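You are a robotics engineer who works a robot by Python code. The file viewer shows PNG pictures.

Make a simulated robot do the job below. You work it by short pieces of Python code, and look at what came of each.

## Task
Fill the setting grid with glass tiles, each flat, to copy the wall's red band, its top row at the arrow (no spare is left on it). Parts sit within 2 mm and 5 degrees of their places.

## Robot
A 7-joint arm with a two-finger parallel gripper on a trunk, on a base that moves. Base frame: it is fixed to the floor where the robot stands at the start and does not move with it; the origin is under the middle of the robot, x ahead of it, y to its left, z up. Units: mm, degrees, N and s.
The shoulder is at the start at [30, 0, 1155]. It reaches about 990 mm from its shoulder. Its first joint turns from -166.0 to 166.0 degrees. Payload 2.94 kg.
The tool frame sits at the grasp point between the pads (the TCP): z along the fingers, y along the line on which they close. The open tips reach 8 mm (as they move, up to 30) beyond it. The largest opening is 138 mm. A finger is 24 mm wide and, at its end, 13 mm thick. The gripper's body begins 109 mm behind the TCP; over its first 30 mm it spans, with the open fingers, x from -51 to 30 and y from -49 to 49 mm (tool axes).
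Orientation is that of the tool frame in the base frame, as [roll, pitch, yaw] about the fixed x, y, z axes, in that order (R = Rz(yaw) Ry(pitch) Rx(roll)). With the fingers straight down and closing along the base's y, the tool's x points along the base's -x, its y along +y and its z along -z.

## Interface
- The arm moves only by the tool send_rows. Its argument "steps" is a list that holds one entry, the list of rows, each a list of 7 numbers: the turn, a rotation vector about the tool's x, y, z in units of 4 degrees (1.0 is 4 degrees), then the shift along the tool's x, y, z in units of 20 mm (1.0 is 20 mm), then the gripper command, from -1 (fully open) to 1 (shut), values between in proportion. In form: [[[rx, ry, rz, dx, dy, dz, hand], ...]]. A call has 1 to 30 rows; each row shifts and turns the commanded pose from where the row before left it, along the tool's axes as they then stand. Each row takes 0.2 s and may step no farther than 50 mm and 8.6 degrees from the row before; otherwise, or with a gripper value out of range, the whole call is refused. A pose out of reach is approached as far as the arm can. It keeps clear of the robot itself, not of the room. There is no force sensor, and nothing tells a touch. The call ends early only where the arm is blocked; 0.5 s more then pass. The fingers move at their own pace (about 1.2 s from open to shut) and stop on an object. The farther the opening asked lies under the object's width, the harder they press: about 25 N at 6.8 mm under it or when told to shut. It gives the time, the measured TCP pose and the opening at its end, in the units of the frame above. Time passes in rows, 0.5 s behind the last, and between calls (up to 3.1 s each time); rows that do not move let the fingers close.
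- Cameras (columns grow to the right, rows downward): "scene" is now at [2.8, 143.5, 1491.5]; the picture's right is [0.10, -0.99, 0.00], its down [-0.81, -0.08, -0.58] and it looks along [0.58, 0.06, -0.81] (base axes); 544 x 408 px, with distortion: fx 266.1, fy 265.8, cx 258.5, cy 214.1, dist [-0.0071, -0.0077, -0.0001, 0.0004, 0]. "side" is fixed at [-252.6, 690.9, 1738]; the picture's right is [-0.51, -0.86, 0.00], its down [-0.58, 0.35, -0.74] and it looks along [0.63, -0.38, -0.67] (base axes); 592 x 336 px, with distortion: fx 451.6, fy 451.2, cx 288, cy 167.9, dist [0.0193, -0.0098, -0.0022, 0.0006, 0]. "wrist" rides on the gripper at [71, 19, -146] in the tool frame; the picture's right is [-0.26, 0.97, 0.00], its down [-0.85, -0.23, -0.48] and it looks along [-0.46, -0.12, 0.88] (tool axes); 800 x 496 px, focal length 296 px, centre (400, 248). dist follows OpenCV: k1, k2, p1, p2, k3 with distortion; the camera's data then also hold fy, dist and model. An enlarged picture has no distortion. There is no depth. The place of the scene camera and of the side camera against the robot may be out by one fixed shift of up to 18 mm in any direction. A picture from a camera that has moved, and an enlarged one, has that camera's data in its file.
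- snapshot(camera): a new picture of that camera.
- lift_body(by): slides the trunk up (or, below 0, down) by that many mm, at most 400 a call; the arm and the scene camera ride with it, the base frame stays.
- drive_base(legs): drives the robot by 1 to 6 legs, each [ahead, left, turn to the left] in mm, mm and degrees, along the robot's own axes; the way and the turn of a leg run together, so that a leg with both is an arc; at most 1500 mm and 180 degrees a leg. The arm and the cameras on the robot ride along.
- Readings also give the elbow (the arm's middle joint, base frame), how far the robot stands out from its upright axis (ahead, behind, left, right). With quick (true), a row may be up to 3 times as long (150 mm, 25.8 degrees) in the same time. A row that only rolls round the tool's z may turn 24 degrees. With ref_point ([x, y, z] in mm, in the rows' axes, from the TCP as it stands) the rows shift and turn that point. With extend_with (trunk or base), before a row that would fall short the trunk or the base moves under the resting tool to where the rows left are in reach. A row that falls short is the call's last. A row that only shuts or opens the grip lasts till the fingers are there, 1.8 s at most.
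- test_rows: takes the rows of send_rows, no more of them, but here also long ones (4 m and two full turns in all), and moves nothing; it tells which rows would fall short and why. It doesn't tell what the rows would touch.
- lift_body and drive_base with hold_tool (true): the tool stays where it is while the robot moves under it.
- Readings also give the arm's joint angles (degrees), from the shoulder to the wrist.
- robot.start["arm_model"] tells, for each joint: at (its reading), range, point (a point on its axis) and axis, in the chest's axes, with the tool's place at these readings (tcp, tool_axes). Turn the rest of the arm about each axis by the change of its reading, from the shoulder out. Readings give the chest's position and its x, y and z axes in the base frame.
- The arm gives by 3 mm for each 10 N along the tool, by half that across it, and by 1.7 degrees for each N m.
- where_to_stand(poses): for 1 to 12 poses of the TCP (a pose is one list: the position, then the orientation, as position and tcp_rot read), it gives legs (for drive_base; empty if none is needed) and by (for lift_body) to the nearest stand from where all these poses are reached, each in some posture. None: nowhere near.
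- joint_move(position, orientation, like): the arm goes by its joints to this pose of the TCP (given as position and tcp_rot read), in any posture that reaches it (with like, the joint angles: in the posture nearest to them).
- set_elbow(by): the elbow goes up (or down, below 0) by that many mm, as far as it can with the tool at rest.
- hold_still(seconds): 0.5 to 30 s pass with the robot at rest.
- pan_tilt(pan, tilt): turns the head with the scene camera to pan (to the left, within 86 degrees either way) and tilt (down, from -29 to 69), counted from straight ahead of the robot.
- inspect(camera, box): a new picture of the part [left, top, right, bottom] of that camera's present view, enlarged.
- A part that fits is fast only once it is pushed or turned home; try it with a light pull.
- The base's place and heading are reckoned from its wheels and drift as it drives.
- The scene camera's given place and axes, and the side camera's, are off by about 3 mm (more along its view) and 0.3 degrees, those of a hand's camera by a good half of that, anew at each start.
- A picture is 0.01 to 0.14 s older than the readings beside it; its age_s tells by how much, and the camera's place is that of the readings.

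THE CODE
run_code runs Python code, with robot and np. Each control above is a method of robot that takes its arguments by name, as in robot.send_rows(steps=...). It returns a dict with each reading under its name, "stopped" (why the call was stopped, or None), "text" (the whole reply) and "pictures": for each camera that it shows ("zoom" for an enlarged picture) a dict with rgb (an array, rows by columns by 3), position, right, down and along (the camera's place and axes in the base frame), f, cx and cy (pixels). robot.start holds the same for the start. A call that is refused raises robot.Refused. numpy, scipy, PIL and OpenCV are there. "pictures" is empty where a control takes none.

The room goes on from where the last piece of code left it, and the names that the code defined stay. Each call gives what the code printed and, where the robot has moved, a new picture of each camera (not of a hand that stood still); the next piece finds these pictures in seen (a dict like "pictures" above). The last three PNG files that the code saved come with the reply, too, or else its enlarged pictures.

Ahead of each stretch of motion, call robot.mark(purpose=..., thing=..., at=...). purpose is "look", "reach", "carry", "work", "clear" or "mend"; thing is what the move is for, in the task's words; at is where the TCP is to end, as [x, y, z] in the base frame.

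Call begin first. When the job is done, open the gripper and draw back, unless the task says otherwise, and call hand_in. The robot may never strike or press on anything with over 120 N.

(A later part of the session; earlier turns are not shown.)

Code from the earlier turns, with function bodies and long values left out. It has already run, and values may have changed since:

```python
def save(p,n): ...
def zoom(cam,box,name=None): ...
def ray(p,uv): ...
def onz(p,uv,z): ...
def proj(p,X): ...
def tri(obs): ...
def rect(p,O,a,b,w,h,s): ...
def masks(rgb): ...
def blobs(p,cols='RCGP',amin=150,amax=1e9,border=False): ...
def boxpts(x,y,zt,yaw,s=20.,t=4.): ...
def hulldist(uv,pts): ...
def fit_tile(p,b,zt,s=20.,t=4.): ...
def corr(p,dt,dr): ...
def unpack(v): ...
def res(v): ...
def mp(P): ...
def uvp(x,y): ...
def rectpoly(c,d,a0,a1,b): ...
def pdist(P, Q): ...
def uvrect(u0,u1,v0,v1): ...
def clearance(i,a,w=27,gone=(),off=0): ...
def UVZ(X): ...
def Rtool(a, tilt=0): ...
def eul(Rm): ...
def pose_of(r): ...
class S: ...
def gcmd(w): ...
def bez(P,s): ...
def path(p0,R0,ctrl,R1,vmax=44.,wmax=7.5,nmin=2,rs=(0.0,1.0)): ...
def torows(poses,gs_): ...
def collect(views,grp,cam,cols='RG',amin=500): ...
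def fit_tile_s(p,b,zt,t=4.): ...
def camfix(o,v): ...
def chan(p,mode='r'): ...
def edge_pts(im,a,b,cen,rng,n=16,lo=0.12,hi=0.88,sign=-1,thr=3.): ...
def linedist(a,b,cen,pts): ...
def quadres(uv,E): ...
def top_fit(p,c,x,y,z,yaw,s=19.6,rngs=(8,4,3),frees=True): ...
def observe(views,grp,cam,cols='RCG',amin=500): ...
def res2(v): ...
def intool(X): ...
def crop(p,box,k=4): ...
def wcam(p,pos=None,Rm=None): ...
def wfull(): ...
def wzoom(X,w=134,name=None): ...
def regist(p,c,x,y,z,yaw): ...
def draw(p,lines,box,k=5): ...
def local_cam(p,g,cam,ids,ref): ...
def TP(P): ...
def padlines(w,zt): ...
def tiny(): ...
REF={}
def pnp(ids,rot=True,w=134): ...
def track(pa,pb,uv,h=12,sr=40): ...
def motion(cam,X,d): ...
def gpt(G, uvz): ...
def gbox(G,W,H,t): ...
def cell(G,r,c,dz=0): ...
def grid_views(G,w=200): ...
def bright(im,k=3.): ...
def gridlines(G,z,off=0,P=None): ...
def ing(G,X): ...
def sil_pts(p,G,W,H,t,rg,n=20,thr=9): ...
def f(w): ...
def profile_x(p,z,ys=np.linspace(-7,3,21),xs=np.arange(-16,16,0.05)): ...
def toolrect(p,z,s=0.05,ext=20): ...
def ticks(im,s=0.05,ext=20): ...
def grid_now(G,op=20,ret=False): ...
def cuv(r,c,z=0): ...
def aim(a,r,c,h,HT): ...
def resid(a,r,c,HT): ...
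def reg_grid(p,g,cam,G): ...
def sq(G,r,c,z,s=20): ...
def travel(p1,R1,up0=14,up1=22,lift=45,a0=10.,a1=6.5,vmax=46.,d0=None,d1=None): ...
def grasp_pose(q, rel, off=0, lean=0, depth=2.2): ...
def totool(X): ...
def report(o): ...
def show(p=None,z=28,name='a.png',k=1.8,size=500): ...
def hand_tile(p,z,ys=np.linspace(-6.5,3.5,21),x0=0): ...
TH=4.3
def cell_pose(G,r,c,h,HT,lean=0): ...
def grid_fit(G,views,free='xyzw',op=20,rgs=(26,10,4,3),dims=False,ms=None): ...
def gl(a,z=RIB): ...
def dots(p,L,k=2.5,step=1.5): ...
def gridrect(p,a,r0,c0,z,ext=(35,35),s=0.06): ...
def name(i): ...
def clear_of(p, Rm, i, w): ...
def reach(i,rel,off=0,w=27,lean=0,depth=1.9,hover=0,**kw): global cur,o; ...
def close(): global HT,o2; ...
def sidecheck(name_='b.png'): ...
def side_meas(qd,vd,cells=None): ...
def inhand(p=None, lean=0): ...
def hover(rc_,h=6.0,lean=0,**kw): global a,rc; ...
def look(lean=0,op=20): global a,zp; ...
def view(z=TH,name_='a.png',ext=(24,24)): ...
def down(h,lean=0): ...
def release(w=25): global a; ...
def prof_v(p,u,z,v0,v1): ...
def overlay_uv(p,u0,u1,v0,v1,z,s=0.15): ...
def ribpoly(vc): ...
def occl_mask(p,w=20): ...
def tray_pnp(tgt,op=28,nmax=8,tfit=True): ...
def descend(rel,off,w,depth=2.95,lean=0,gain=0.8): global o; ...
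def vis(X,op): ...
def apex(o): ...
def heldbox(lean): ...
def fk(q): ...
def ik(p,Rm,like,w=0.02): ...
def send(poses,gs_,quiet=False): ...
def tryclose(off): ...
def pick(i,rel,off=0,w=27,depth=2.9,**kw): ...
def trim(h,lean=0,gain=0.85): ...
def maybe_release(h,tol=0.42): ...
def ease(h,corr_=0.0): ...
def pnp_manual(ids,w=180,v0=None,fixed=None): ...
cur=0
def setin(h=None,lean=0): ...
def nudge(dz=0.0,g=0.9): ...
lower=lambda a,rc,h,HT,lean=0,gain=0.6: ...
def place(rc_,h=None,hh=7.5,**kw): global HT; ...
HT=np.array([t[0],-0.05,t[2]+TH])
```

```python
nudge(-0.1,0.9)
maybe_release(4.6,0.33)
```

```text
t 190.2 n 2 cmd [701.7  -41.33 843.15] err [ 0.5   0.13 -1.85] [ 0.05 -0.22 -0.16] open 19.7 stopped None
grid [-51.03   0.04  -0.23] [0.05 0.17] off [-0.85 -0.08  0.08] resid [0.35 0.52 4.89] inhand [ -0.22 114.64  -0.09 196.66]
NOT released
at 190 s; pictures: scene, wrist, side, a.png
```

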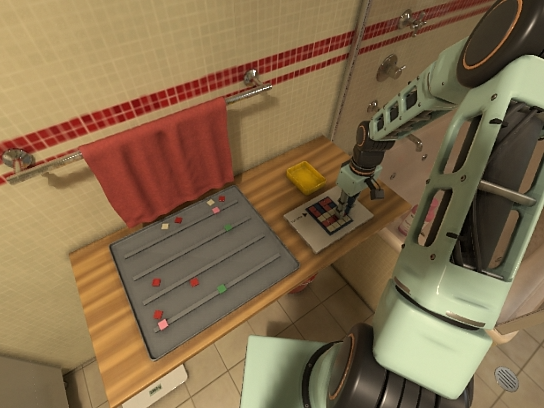

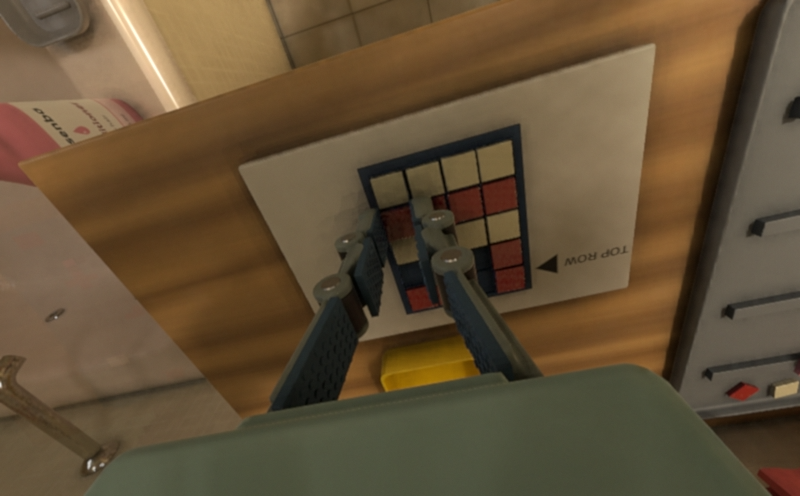

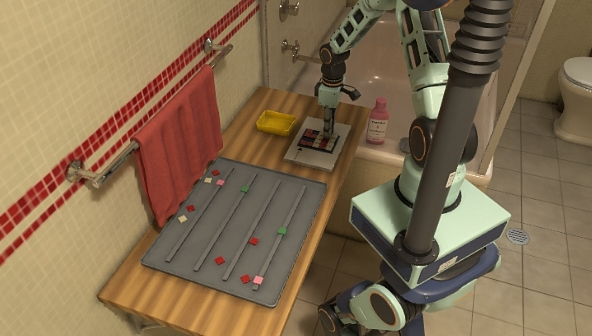

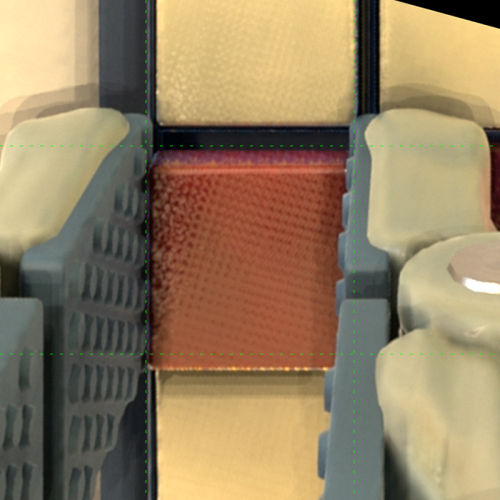

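```python
nudge(-0.1,0.6)
maybe_release(4.6,0.36)
```

```text
t 190.7 n 2 cmd [701.32 -41.36 843.05] err [ 0.78  0.26 -1.75] [ 0.05 -0.22 -0.16] open 19.7 stopped None
grid [-51.04   0.04  -0.24] [0.05 0.17] off [-1.1  -0.15  0.01] resid [0.24 0.45 4.85] inhand [ -0.22 104.27  -0.09 180.56]
NOT released
at 191 s; pictures: scene, wrist, side, a.png
```

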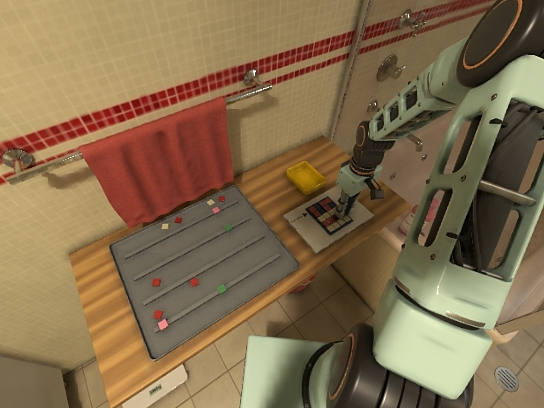

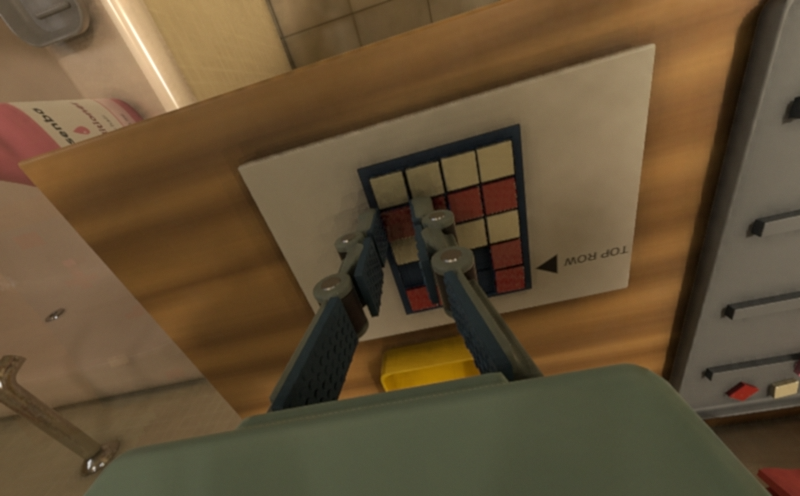

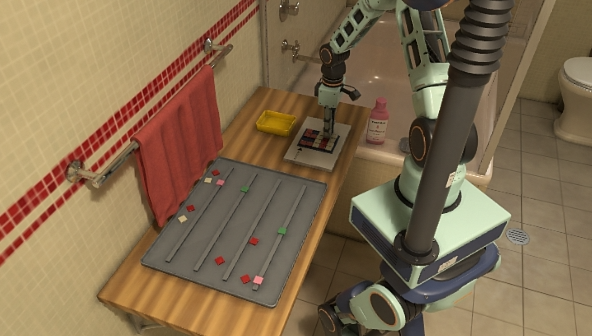

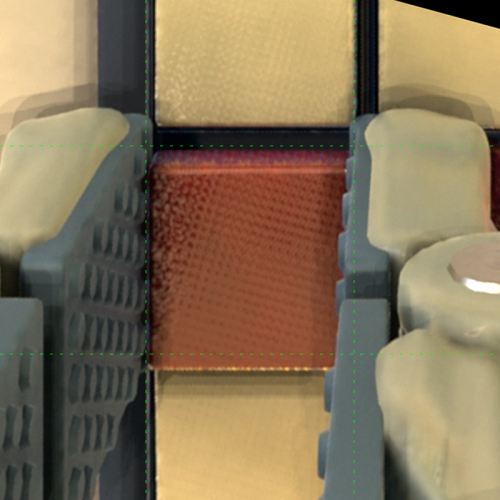

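```python
nudge(-0.1,0.45)
maybe_release(4.6,0.38)
```

```text
t 191.4 n 2 cmd [701.1  -41.4  842.95] err [ 0.8   0.2  -0.55] [-0.02 -0.14 -0.16] open 19.7 stopped None
grid [-51.03   0.02  -0.21] [0.05 0.17] off [-0.31 -0.18  0.44] resid [-0.38 -0.35  4.33] inhand [ -0.22  98.09  -0.09 275.47]
NOT released
at 191 s; pictures: scene, wrist, side, a.png
```

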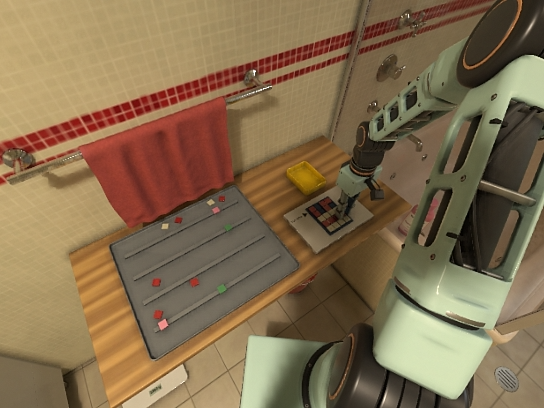

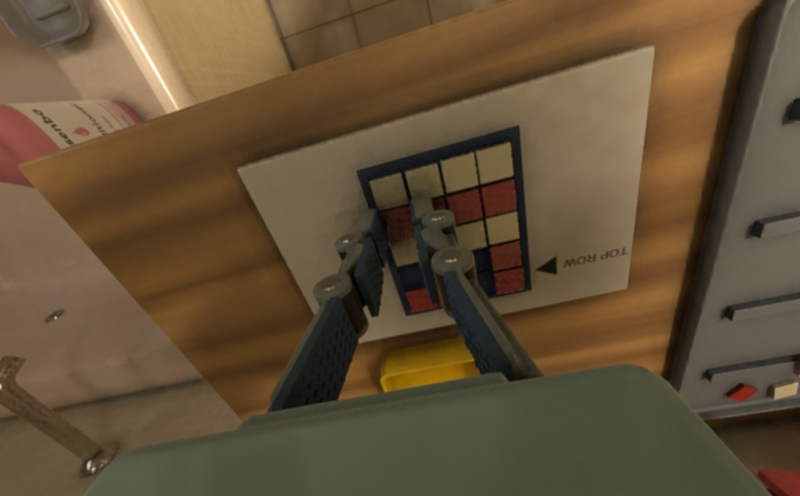

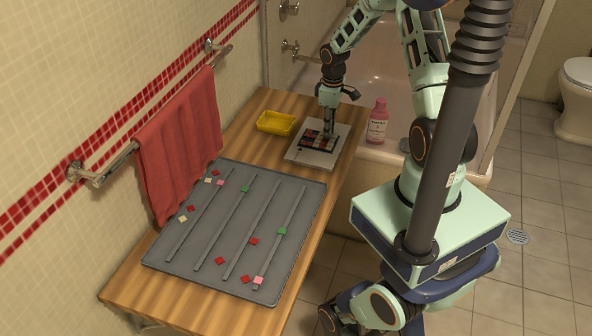

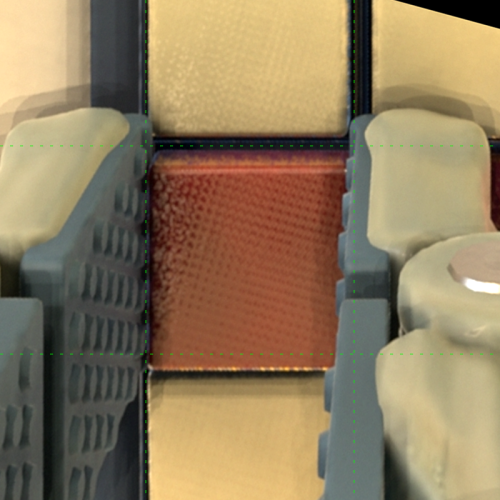

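```python
release()
```

```text
t 191.9 n 1 cmd [701.1  -41.4  842.95] err [ 1.1   0.   -0.05] [-0.02 -0.14 -0.16] open 25.2 stopped None
after release resid [-0.11 -0.27  4.83]
at 192 s; pictures: scene, wrist, side, a.png
```

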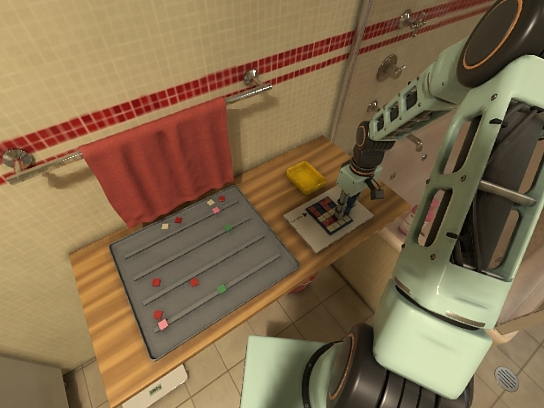

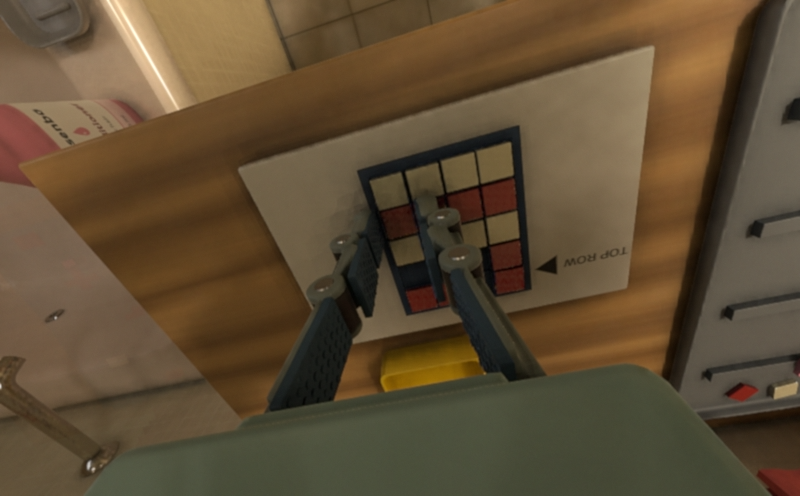

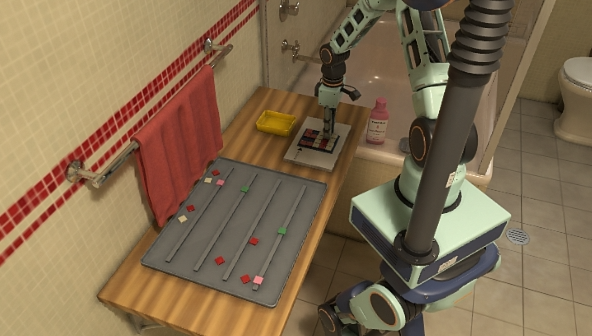

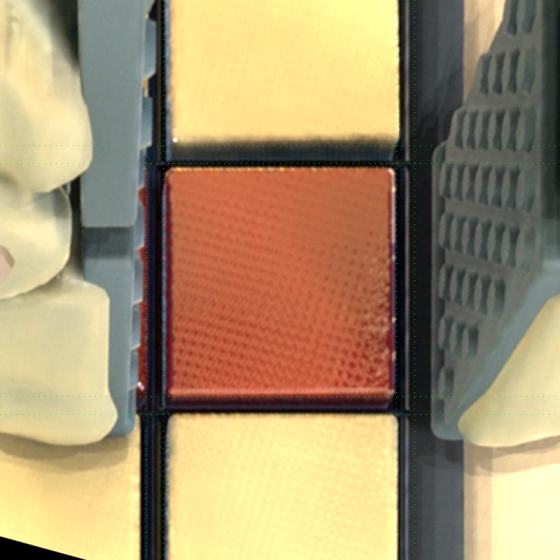

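```python
pick(3,-7,off=7,w=26,depth=2.6)
```

```text
clear [(np.float64(5.3), 'rib1'), (np.float64(28.4), 't27')] V 572.4
t 195.8 n 18 cmd [437.61 369.14 825.5 ] err [ 0.29  1.66 -1.4 ] [-0.09 -0.05 -0.09] open 25.2 stopped None
joints [-49.2, 39.4, 8.9, 121.4, -17.0, 20.3, 40.2]
refs [27, 2, 1, 5] rms 0.07 sz 0.21 cam err [-0.82 -0.2  -1.7   0.01 -0.02 -0.13] | map in tool [-7.79 -0.07 26.13] seen in tool [-7.68  0.09 26.13] yaw off -0.1 [16, 16, 0, 16]
NOT closed
at 196 s; pictures: scene, wrist, side, a.png
```

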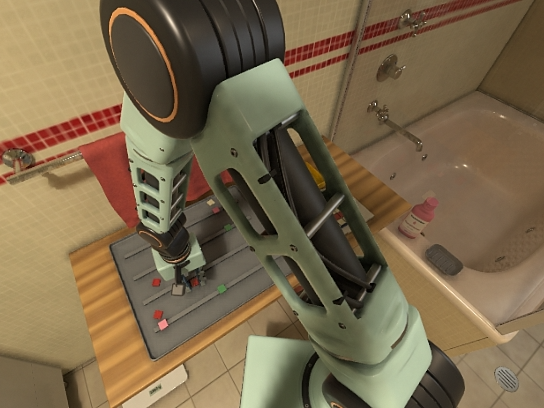

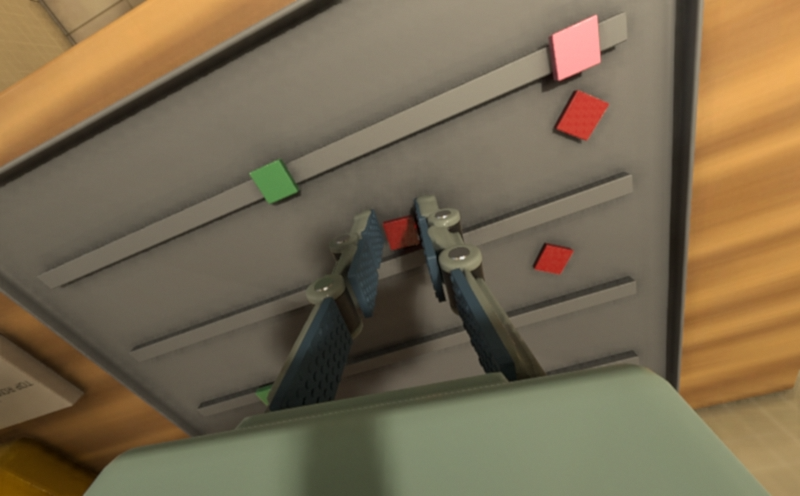

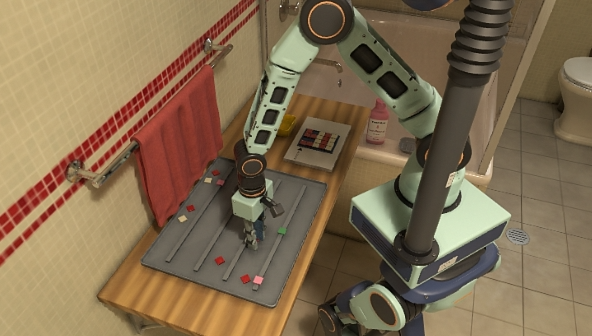

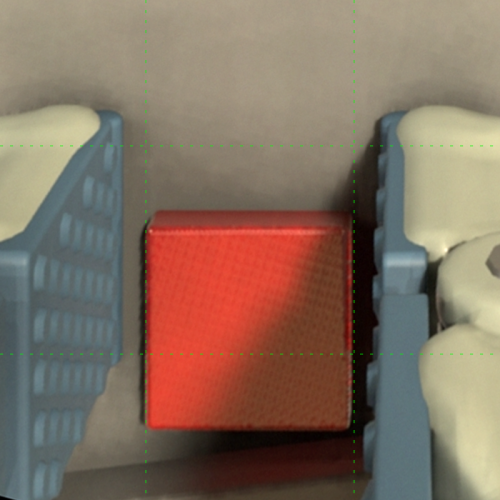

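```python
p1=S.p+[0,0,1.1];robot.mark(purpose='reach',thing=name(cur),at=p1.tolist())
send([(p1,S.R)],S.g)
o=tray_pnp(cur,26);report(o);tryclose(7)
print(inhand()[0])
```

```text
t 196.3 n 1 cmd [437.61 369.14 826.6 ] err [ 0.89  0.76 -1.4 ] [-0.03 -0.14 -0.09] open 25.2 stopped None
refs [27, 2, 1, 5] rms 0.08 sz 0.22 cam err [ 0.2  -0.18 -1.68  0.06 -0.09 -0.14] | map in tool [-6.65  0.45 27.36] seen in tool [-6.55  0.63 27.36] yaw off -0.1 [16, 16, 0, 16]
t 197.4 n 1 cmd [437.61 369.14 826.6 ] err [ 0.89  0.76 -1.2 ] [ 0.05 -0.09 -0.09] open 19.6 stopped None
HT [-6.55  0.1  31.79] top z before/after 27.36 27.63
[ -0.42  26.19   0.1  126.15]
at 197 s; pictures: scene, wrist, side, a.png
```

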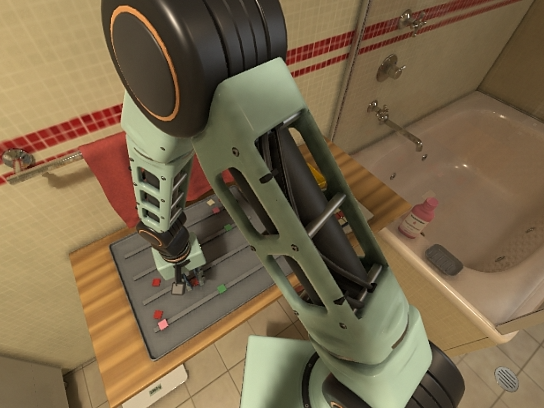

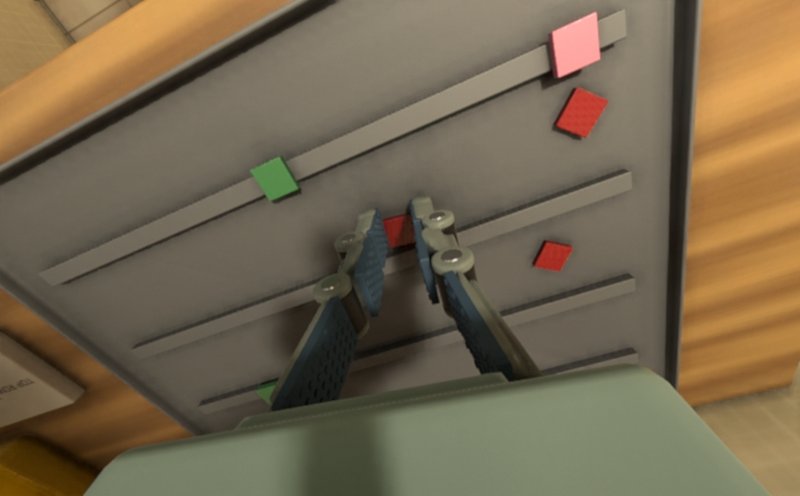

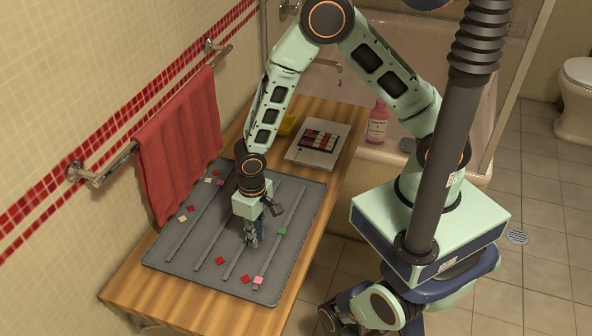

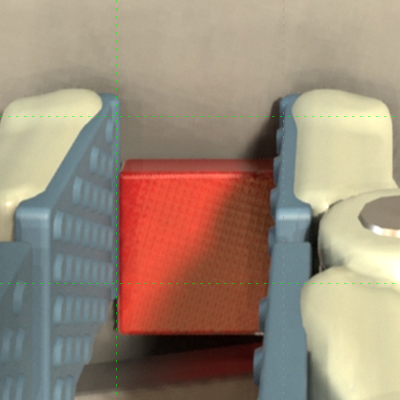

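```python
place((0,1),up0=20,lift=55)
```

```text
t 201.1 n 17 cmd [721.53  29.69 846.44] err [ 1.67 -0.69 -1.84] [ 0.02  0.14 -0.1 ] open 19.6 stopped None
joints [11.8, 46.2, 15.2, 99.9, -18.5, 36.5, -24.9]
grid [-51.08  -0.02   0.03] [0.04 0.12] off [-0.87  0.8   1.14] resid [1.18 0.17 6.36] inhand [ -0.12 127.88   0.   384.04]
t 201.9 n 3 cmd [721.12  30.26 843.53] err [ 1.18 -0.06 -1.63] [ 0.02  0.14 -0.17] open 19.6 stopped None
grid [-51.01  -0.01   0.01] [0.03 0.11] off [-1.07  0.22  0.95] resid [0.14 0.62 3.64] inhand [ -0.21 103.54  -0.1  389.09]
NOT released
at 202 s; pictures: scene, wrist, side, a.png
```

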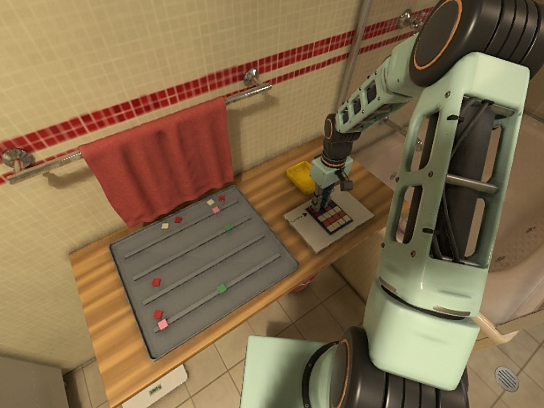

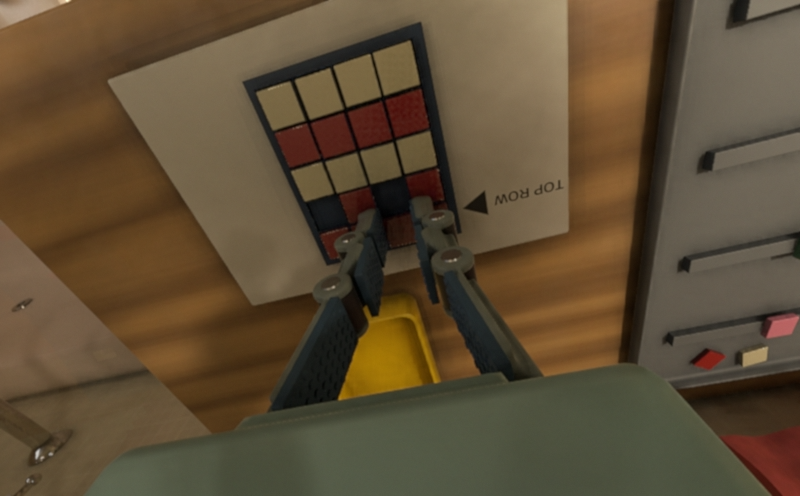

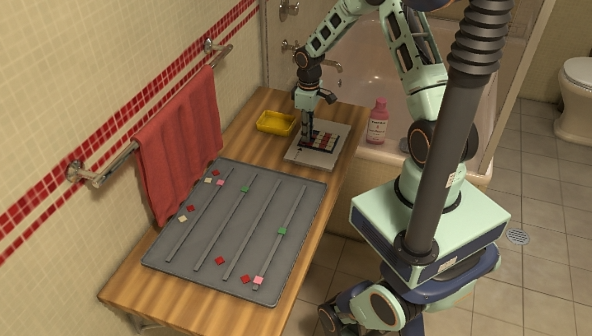

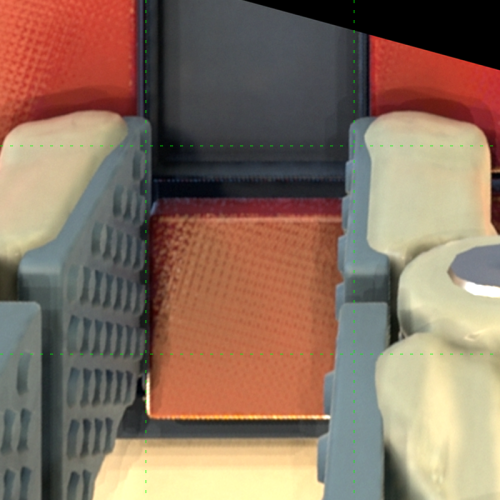

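```python
nudge(0.1,1.0)
maybe_release(3.9,0.36)
```

```text
t 202.5 n 2 cmd [720.55  29.98 843.63] err [-0.15  0.22 -0.43] [ 0.02  0.14 -0.17] open 19.6 stopped None
grid [-51.01   0.    -0.  ] [0.03 0.12] off [-0.64  0.07  0.89] resid [-0.39 -0.24  3.8 ] inhand [ -0.21 103.45  -0.1  368.13]
NOT released
at 202 s; pictures: scene, wrist, side, a.png
```

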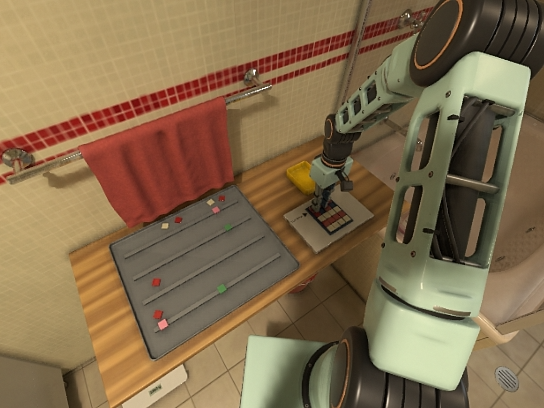

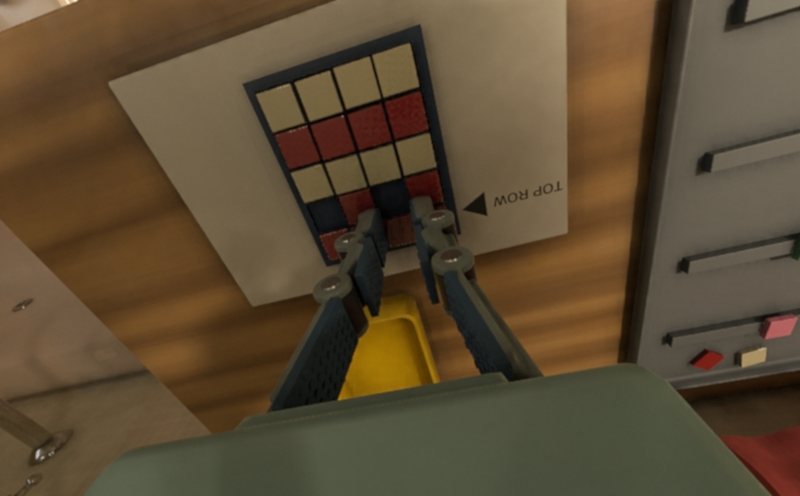

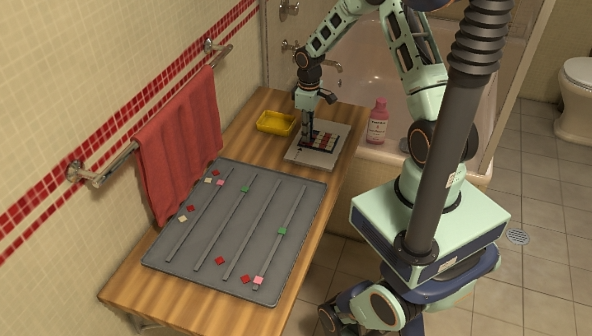

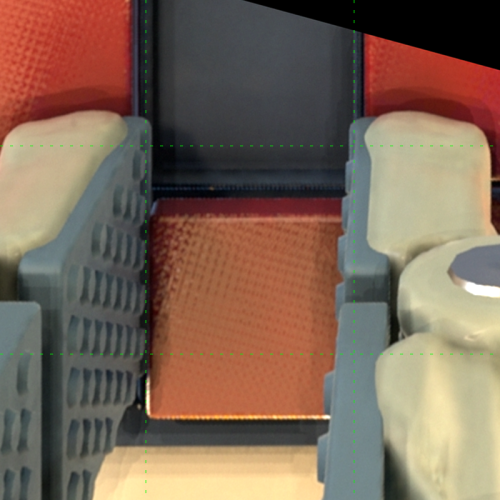

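```python
release()
```

```text
t 203.0 n 1 cmd [720.55  29.98 843.63] err [-0.15  0.12 -0.33] [ 0.02  0.14 -0.17] open 25.1 stopped None
after release resid [-0.39 -0.27  3.96]
at 203 s; pictures: scene, wrist, side, a.png
```

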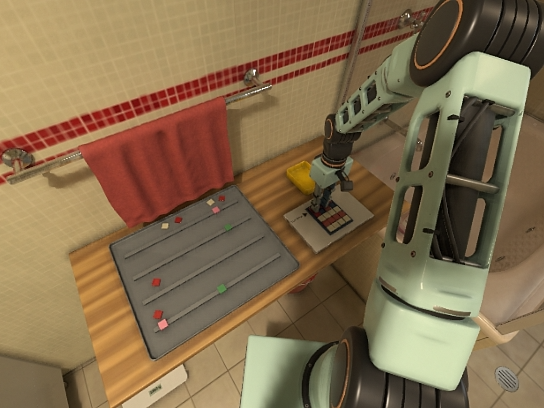

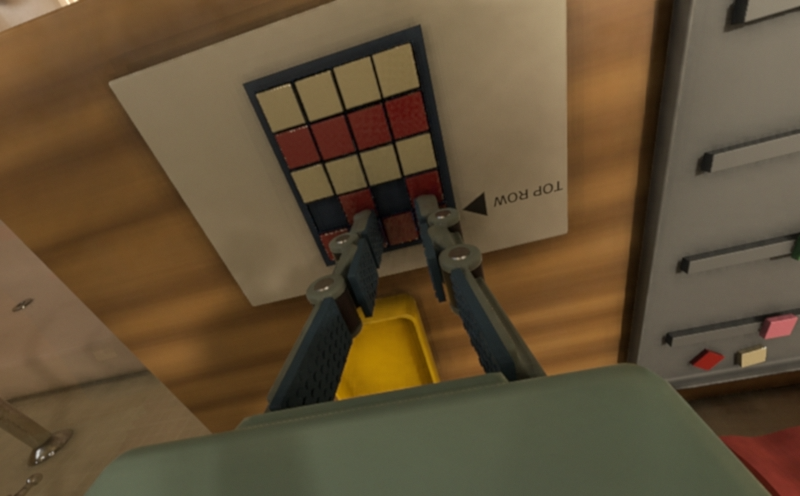

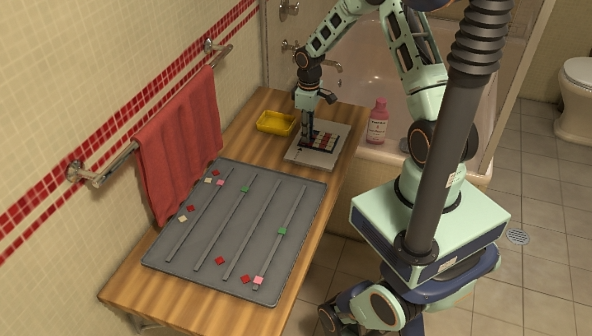

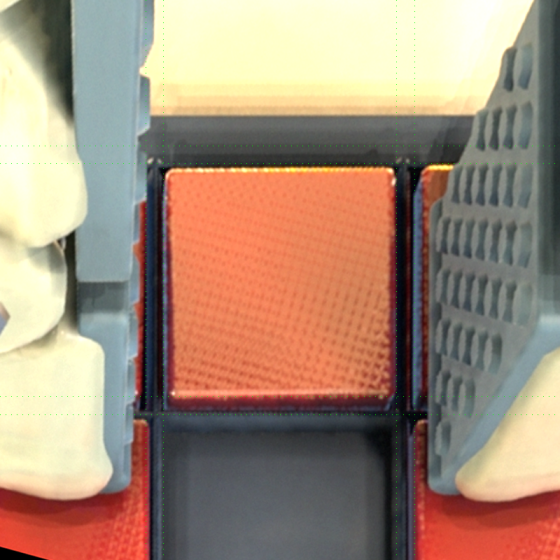

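```python
pick(1,49,off=-9,w=25.5,depth=2.3)
```

```text
clear [(np.float64(5.6), 'rib0'), (np.float64(6.5), 't5')] V 558.1
t 207.6 n 20 cmd [350.61 453.92 825.8 ] err [-0.01 -0.12 -1.5 ] [-0.1   0.1   0.01] open 25.1 stopped None
joints [-53.8, 44.4, 22.4, 113.5, -33.6, 28.7, 12.4]
refs [5, 2, 13, 10] rms 0.15 sz 0.62 cam err [ 0.49  0.4  -0.61 -0.26  0.02  0.06] | map in tool [ 8.64  0.39 27.19] seen in tool [ 8.51  0.31 27.19] yaw off -0.2 [3, 16, 16, 16]
t 208.3 n 1 cmd [350.61 453.92 825.8 ] err [ 0.09 -0.12 -1.5 ] [-0.1   0.1   0.01] open 19.6 stopped None
HT [ 8.54  0.1  31.47] top z before/after 27.19 27.15
at 208 s; pictures: scene, wrist, side, a.png
```

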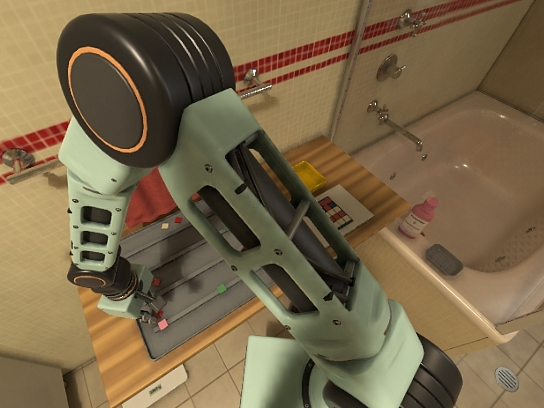

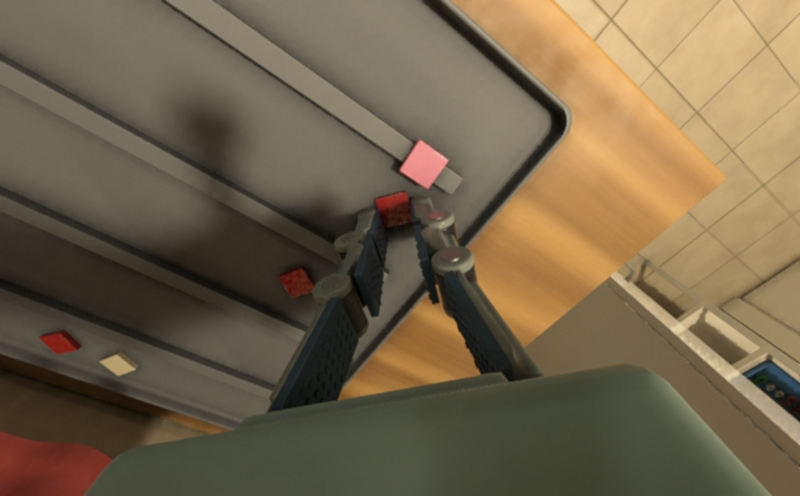

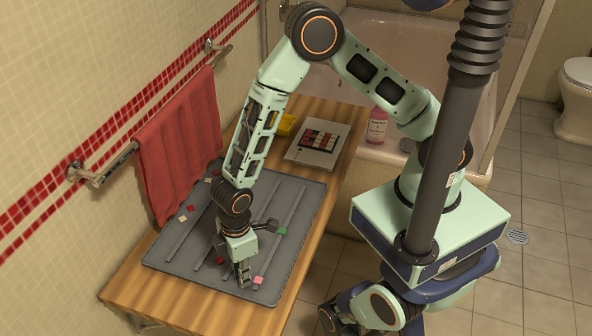

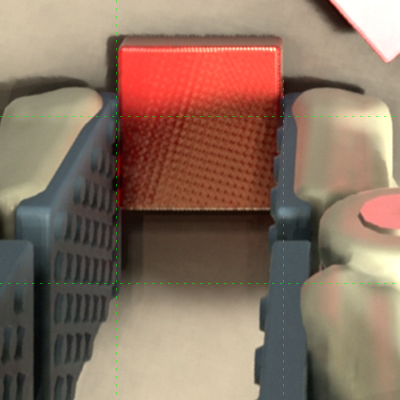

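```python
print(inhand()[0])
try:
    v_,F_=pnp_manual([5,2,13,10]); t=totool(F_(REF[1][:3])); print(v_.round(2),t.round(2))
except Exception as e: print(e)
```

```text
[ -0.43  33.04  -0.02 221.85]
5 [16, 16, 16, 16] 0.37 [-0.09 -0.03]
2 [16, 15, 16, 16] 0.58 [0.09 0.04]
13 [16, 16, 16, 16] 0.24 [ 0.01 -0.07]
10 [16, 16, 0, 16] 0.14 [-0.02  0.06]
[ 0.4  -0.15 -1.09 -0.06 -0.03  0.02] [0.25 0.37 0.54]
[ 0.4  -0.15 -1.09 -0.06 -0.03  0.02] [ 8.71  0.48 26.96]
at 208 s; pictures: 1078_zoom.png, 1079_zoom.png, 1080_zoom.png
```

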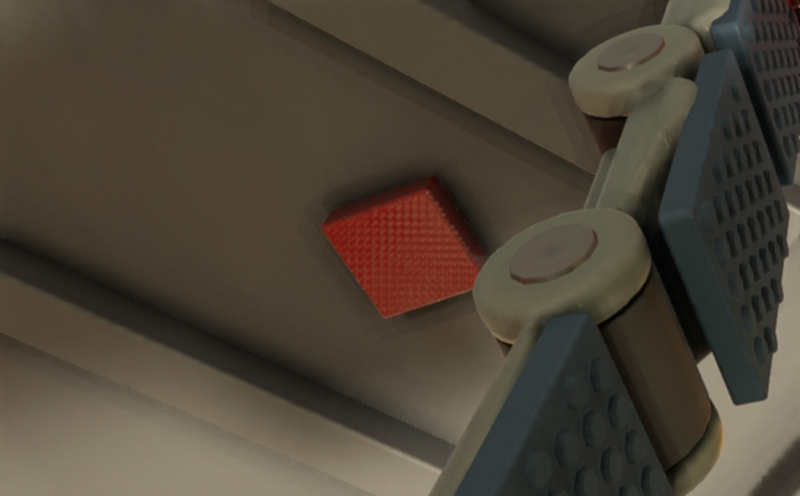

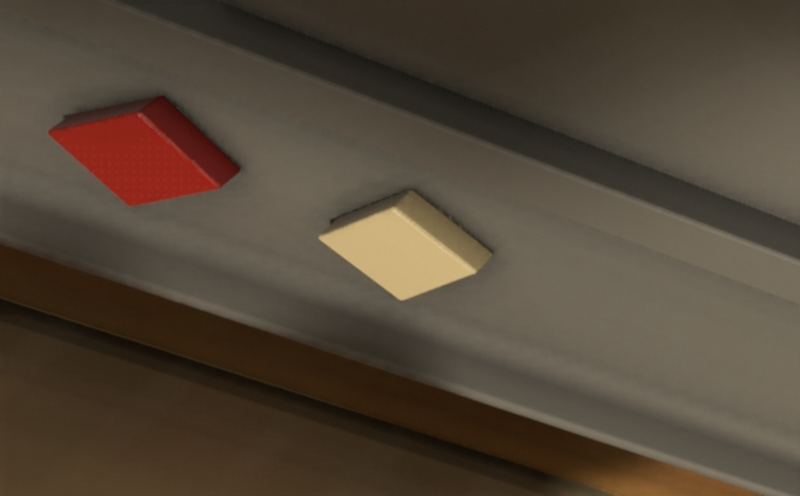

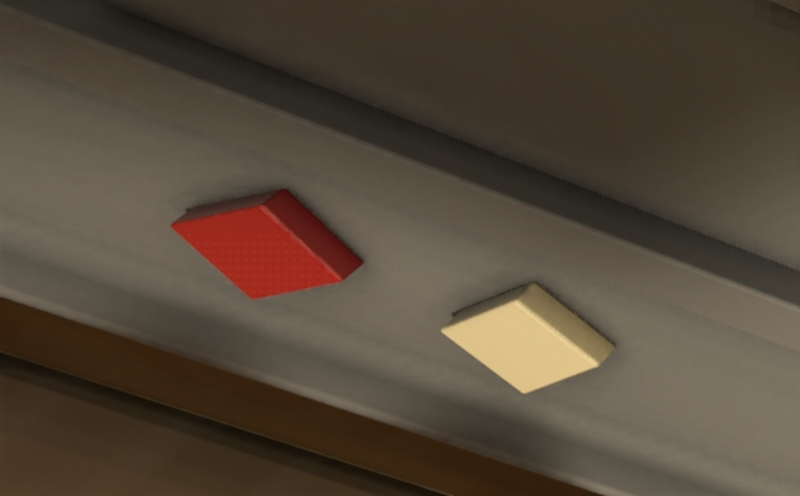

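```python
HT=np.array([8.57,-0.05,31.37])
place((1,3),up0=20,lift=55)
```

```text
t 212.9 n 21 cmd [743.51  -7.86 846.02] err [ 0.39 -0.84 -1.62] [-0.  -0.  -0.1] open 19.6 stopped None
joints [15.0, 48.5, 14.7, 94.9, -17.5, 38.9, -30.2]
grid [-51.08   0.11  -0.14] [0.06 0.16] off [0.18 0.25 0.68] resid [ 0.08 -0.3   6.82] inhand [ -0.13 179.35   0.03 274.2 ]
t 213.6 n 3 cmd [743.74  -7.6  843.25] err [ 1.06 -0.   -1.25] [-0.   -0.   -0.17] open 19.6 stopped None
grid [-51.01   0.13  -0.14] [0.05 0.15] off [ 0.19  0.53 -0.05] resid [ 0.25 -0.26  4.79] inhand [ -0.28 115.78  -0.12 318.39]
t 214.3 n 1 cmd [743.74  -7.6  843.25] err [ 0.66 -0.1  -0.35] [-0.06  0.08 -0.17] open 25.3 stopped None
after release resid [-0.09  0.12  4.46]
at 214 s; pictures: scene, wrist, side, a.png
```

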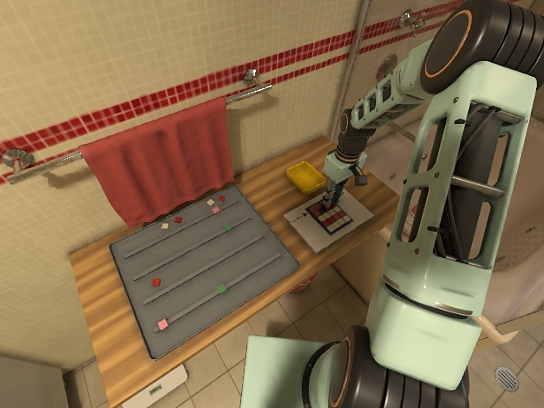

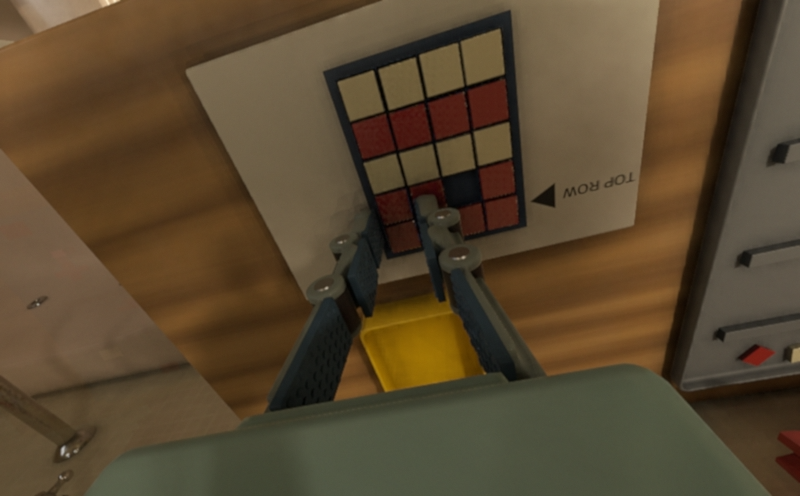

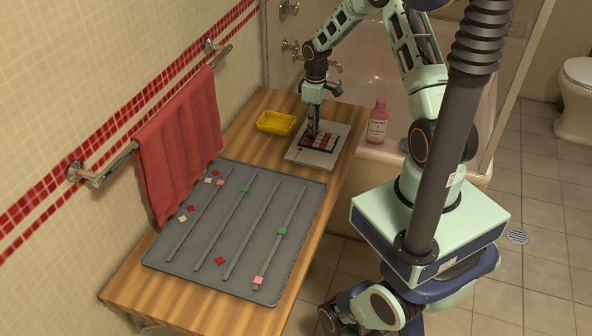

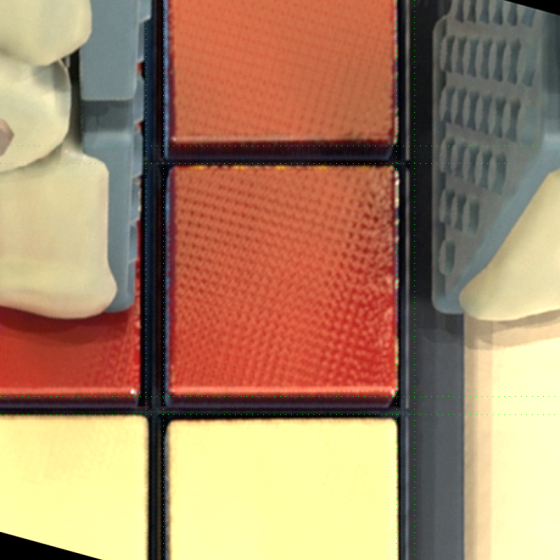

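```python
pick(2,-35,off=0,w=27,depth=2.4)
```

```text
clear [(np.float64(6.8), 'rib1'), (np.float64(11.1), 'rib2')] V 636.8
t 218.6 n 20 cmd [433.42 476.62 825.7 ] err [ 1.28  0.78 -2.1 ] [-0.11  0.09 -0.16] open 27.1 stopped None
joints [-60.1, 46.7, 4.9, 102.4, -6.9, 31.2, 65.2]
refs [27] rms 0.01 sz 0.61 cam err [-0.49  0.9  -0.19  0.07  0.03 -0.02] | map in tool [-0.5  -1.12 27.76] seen in tool [-0.5  -1.12 27.76] yaw off 0.0 None
NOT closed
at 219 s; pictures: scene, wrist, side, a.png
```

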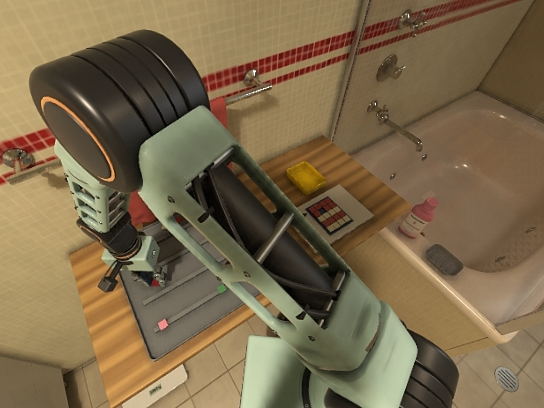

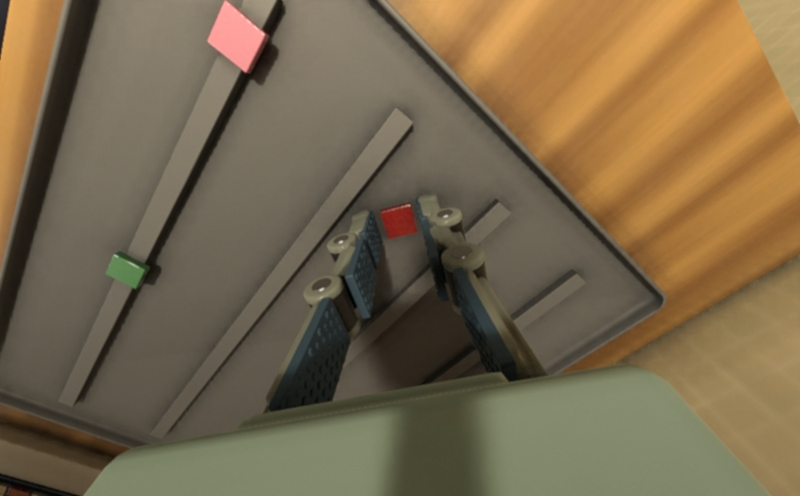

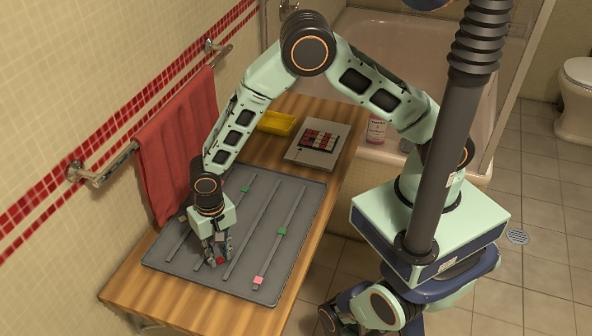

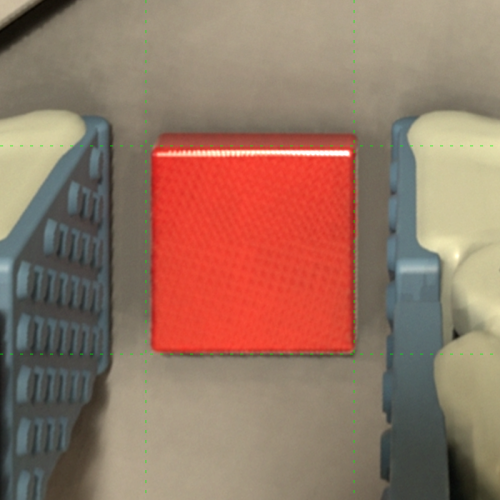

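```python
v_,F_=pnp_manual([5,27,2],v0=np.array([0,0.3,-1.2,0,0,0.])); t=totool(F_(REF[2][:3])); print(t.round(2))
print(inhand()[0] if False else '')
```

```text
5 [16, 16, 16, 16] 0.4 [-0.06 -0.01]
27 [16, 16, 16, 16] 0.41 [ 0.02 -0.  ]
2 [16, 16, 16, 16] 0.38 [0.03 0.01]
[ 0.52 -0.41 -1.55  0.05  0.01 -0.14] [0.48 0.29 0.33]
[ 0.43  0.48 26.43]
at 219 s; pictures: 1107_zoom.png, 1108_zoom.png, 1109_zoom.png
```

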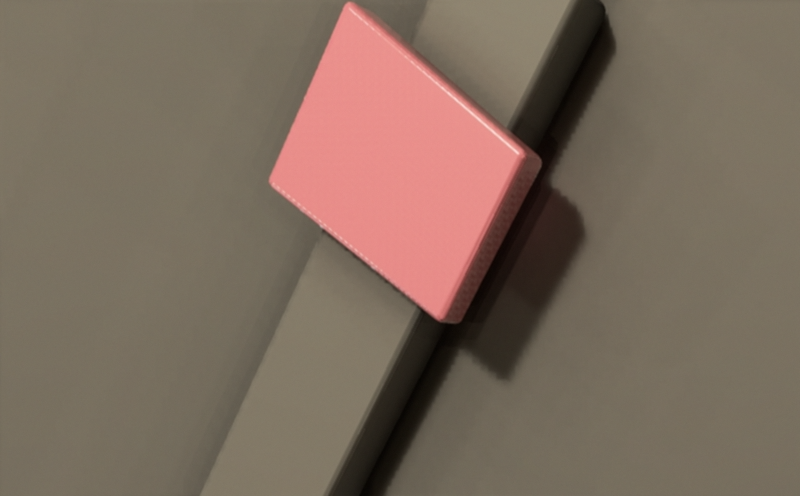

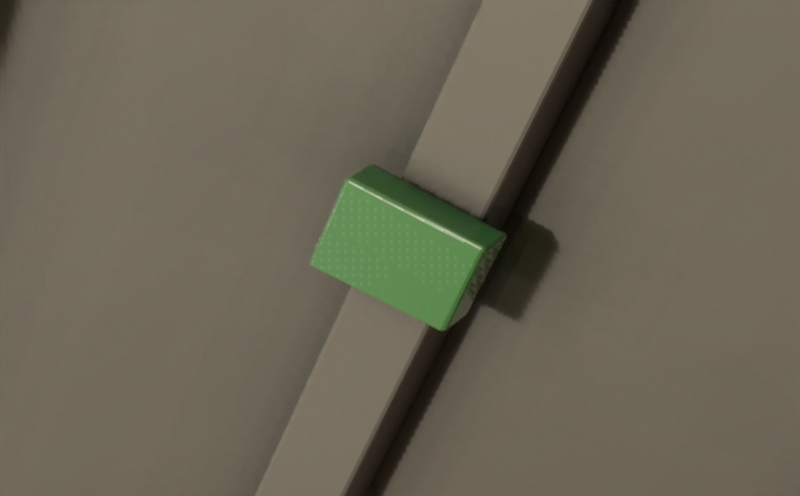

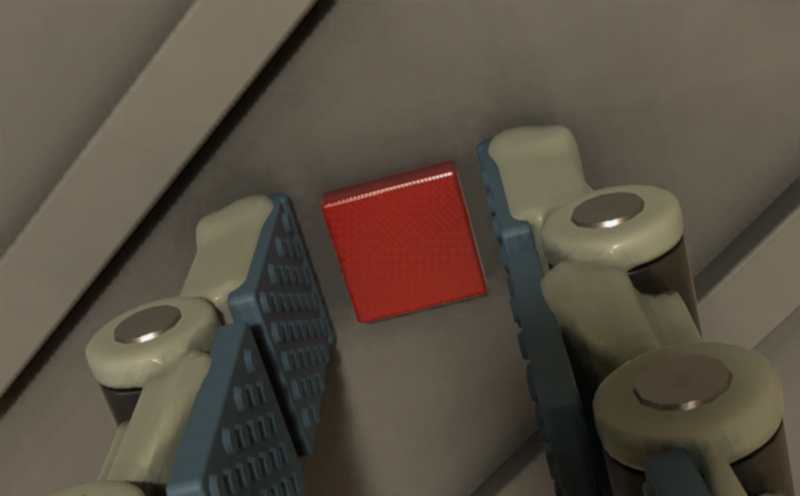

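```python
t0=t.copy()
robot.mark(purpose='reach',thing=name(cur),at=S.p.tolist())
send([(S.p,S.R)],gcmd(16.5))
v_,F_=pnp_manual([5,27],v0=v_); t=totool(F_(REF[2][:3])); print(t.round(2))
HT=np.array([(t[0]+t0[0])/2,-0.05,(t[2]+t0[2])/2+TH]);ih,zp=inhand();print(HT,ih);show(zp,z=HT[2]-TH)
```

```text
t 219.4 n 1 cmd [433.42 476.62 825.7 ] err [ 1.28  0.68 -1.9 ] [-0.11  0.09 -0.16] open 19.6 stopped None
5 [16, 16, 16, 16] 0.41 [-0.05  0.02]
27 [16, 16, 16, 16] 0.37 [ 0.04 -0.01]
[ 0.73 -0.56 -1.12  0.12  0.02 -0.17] [0.56 0.45 0.78]
[ 0.6   0.45 26.83]
[ 0.51763387 -0.05       30.92731005] [ -0.42  38.56   0.02 163.18]
at 219 s; pictures: scene, wrist, side, a.png
```

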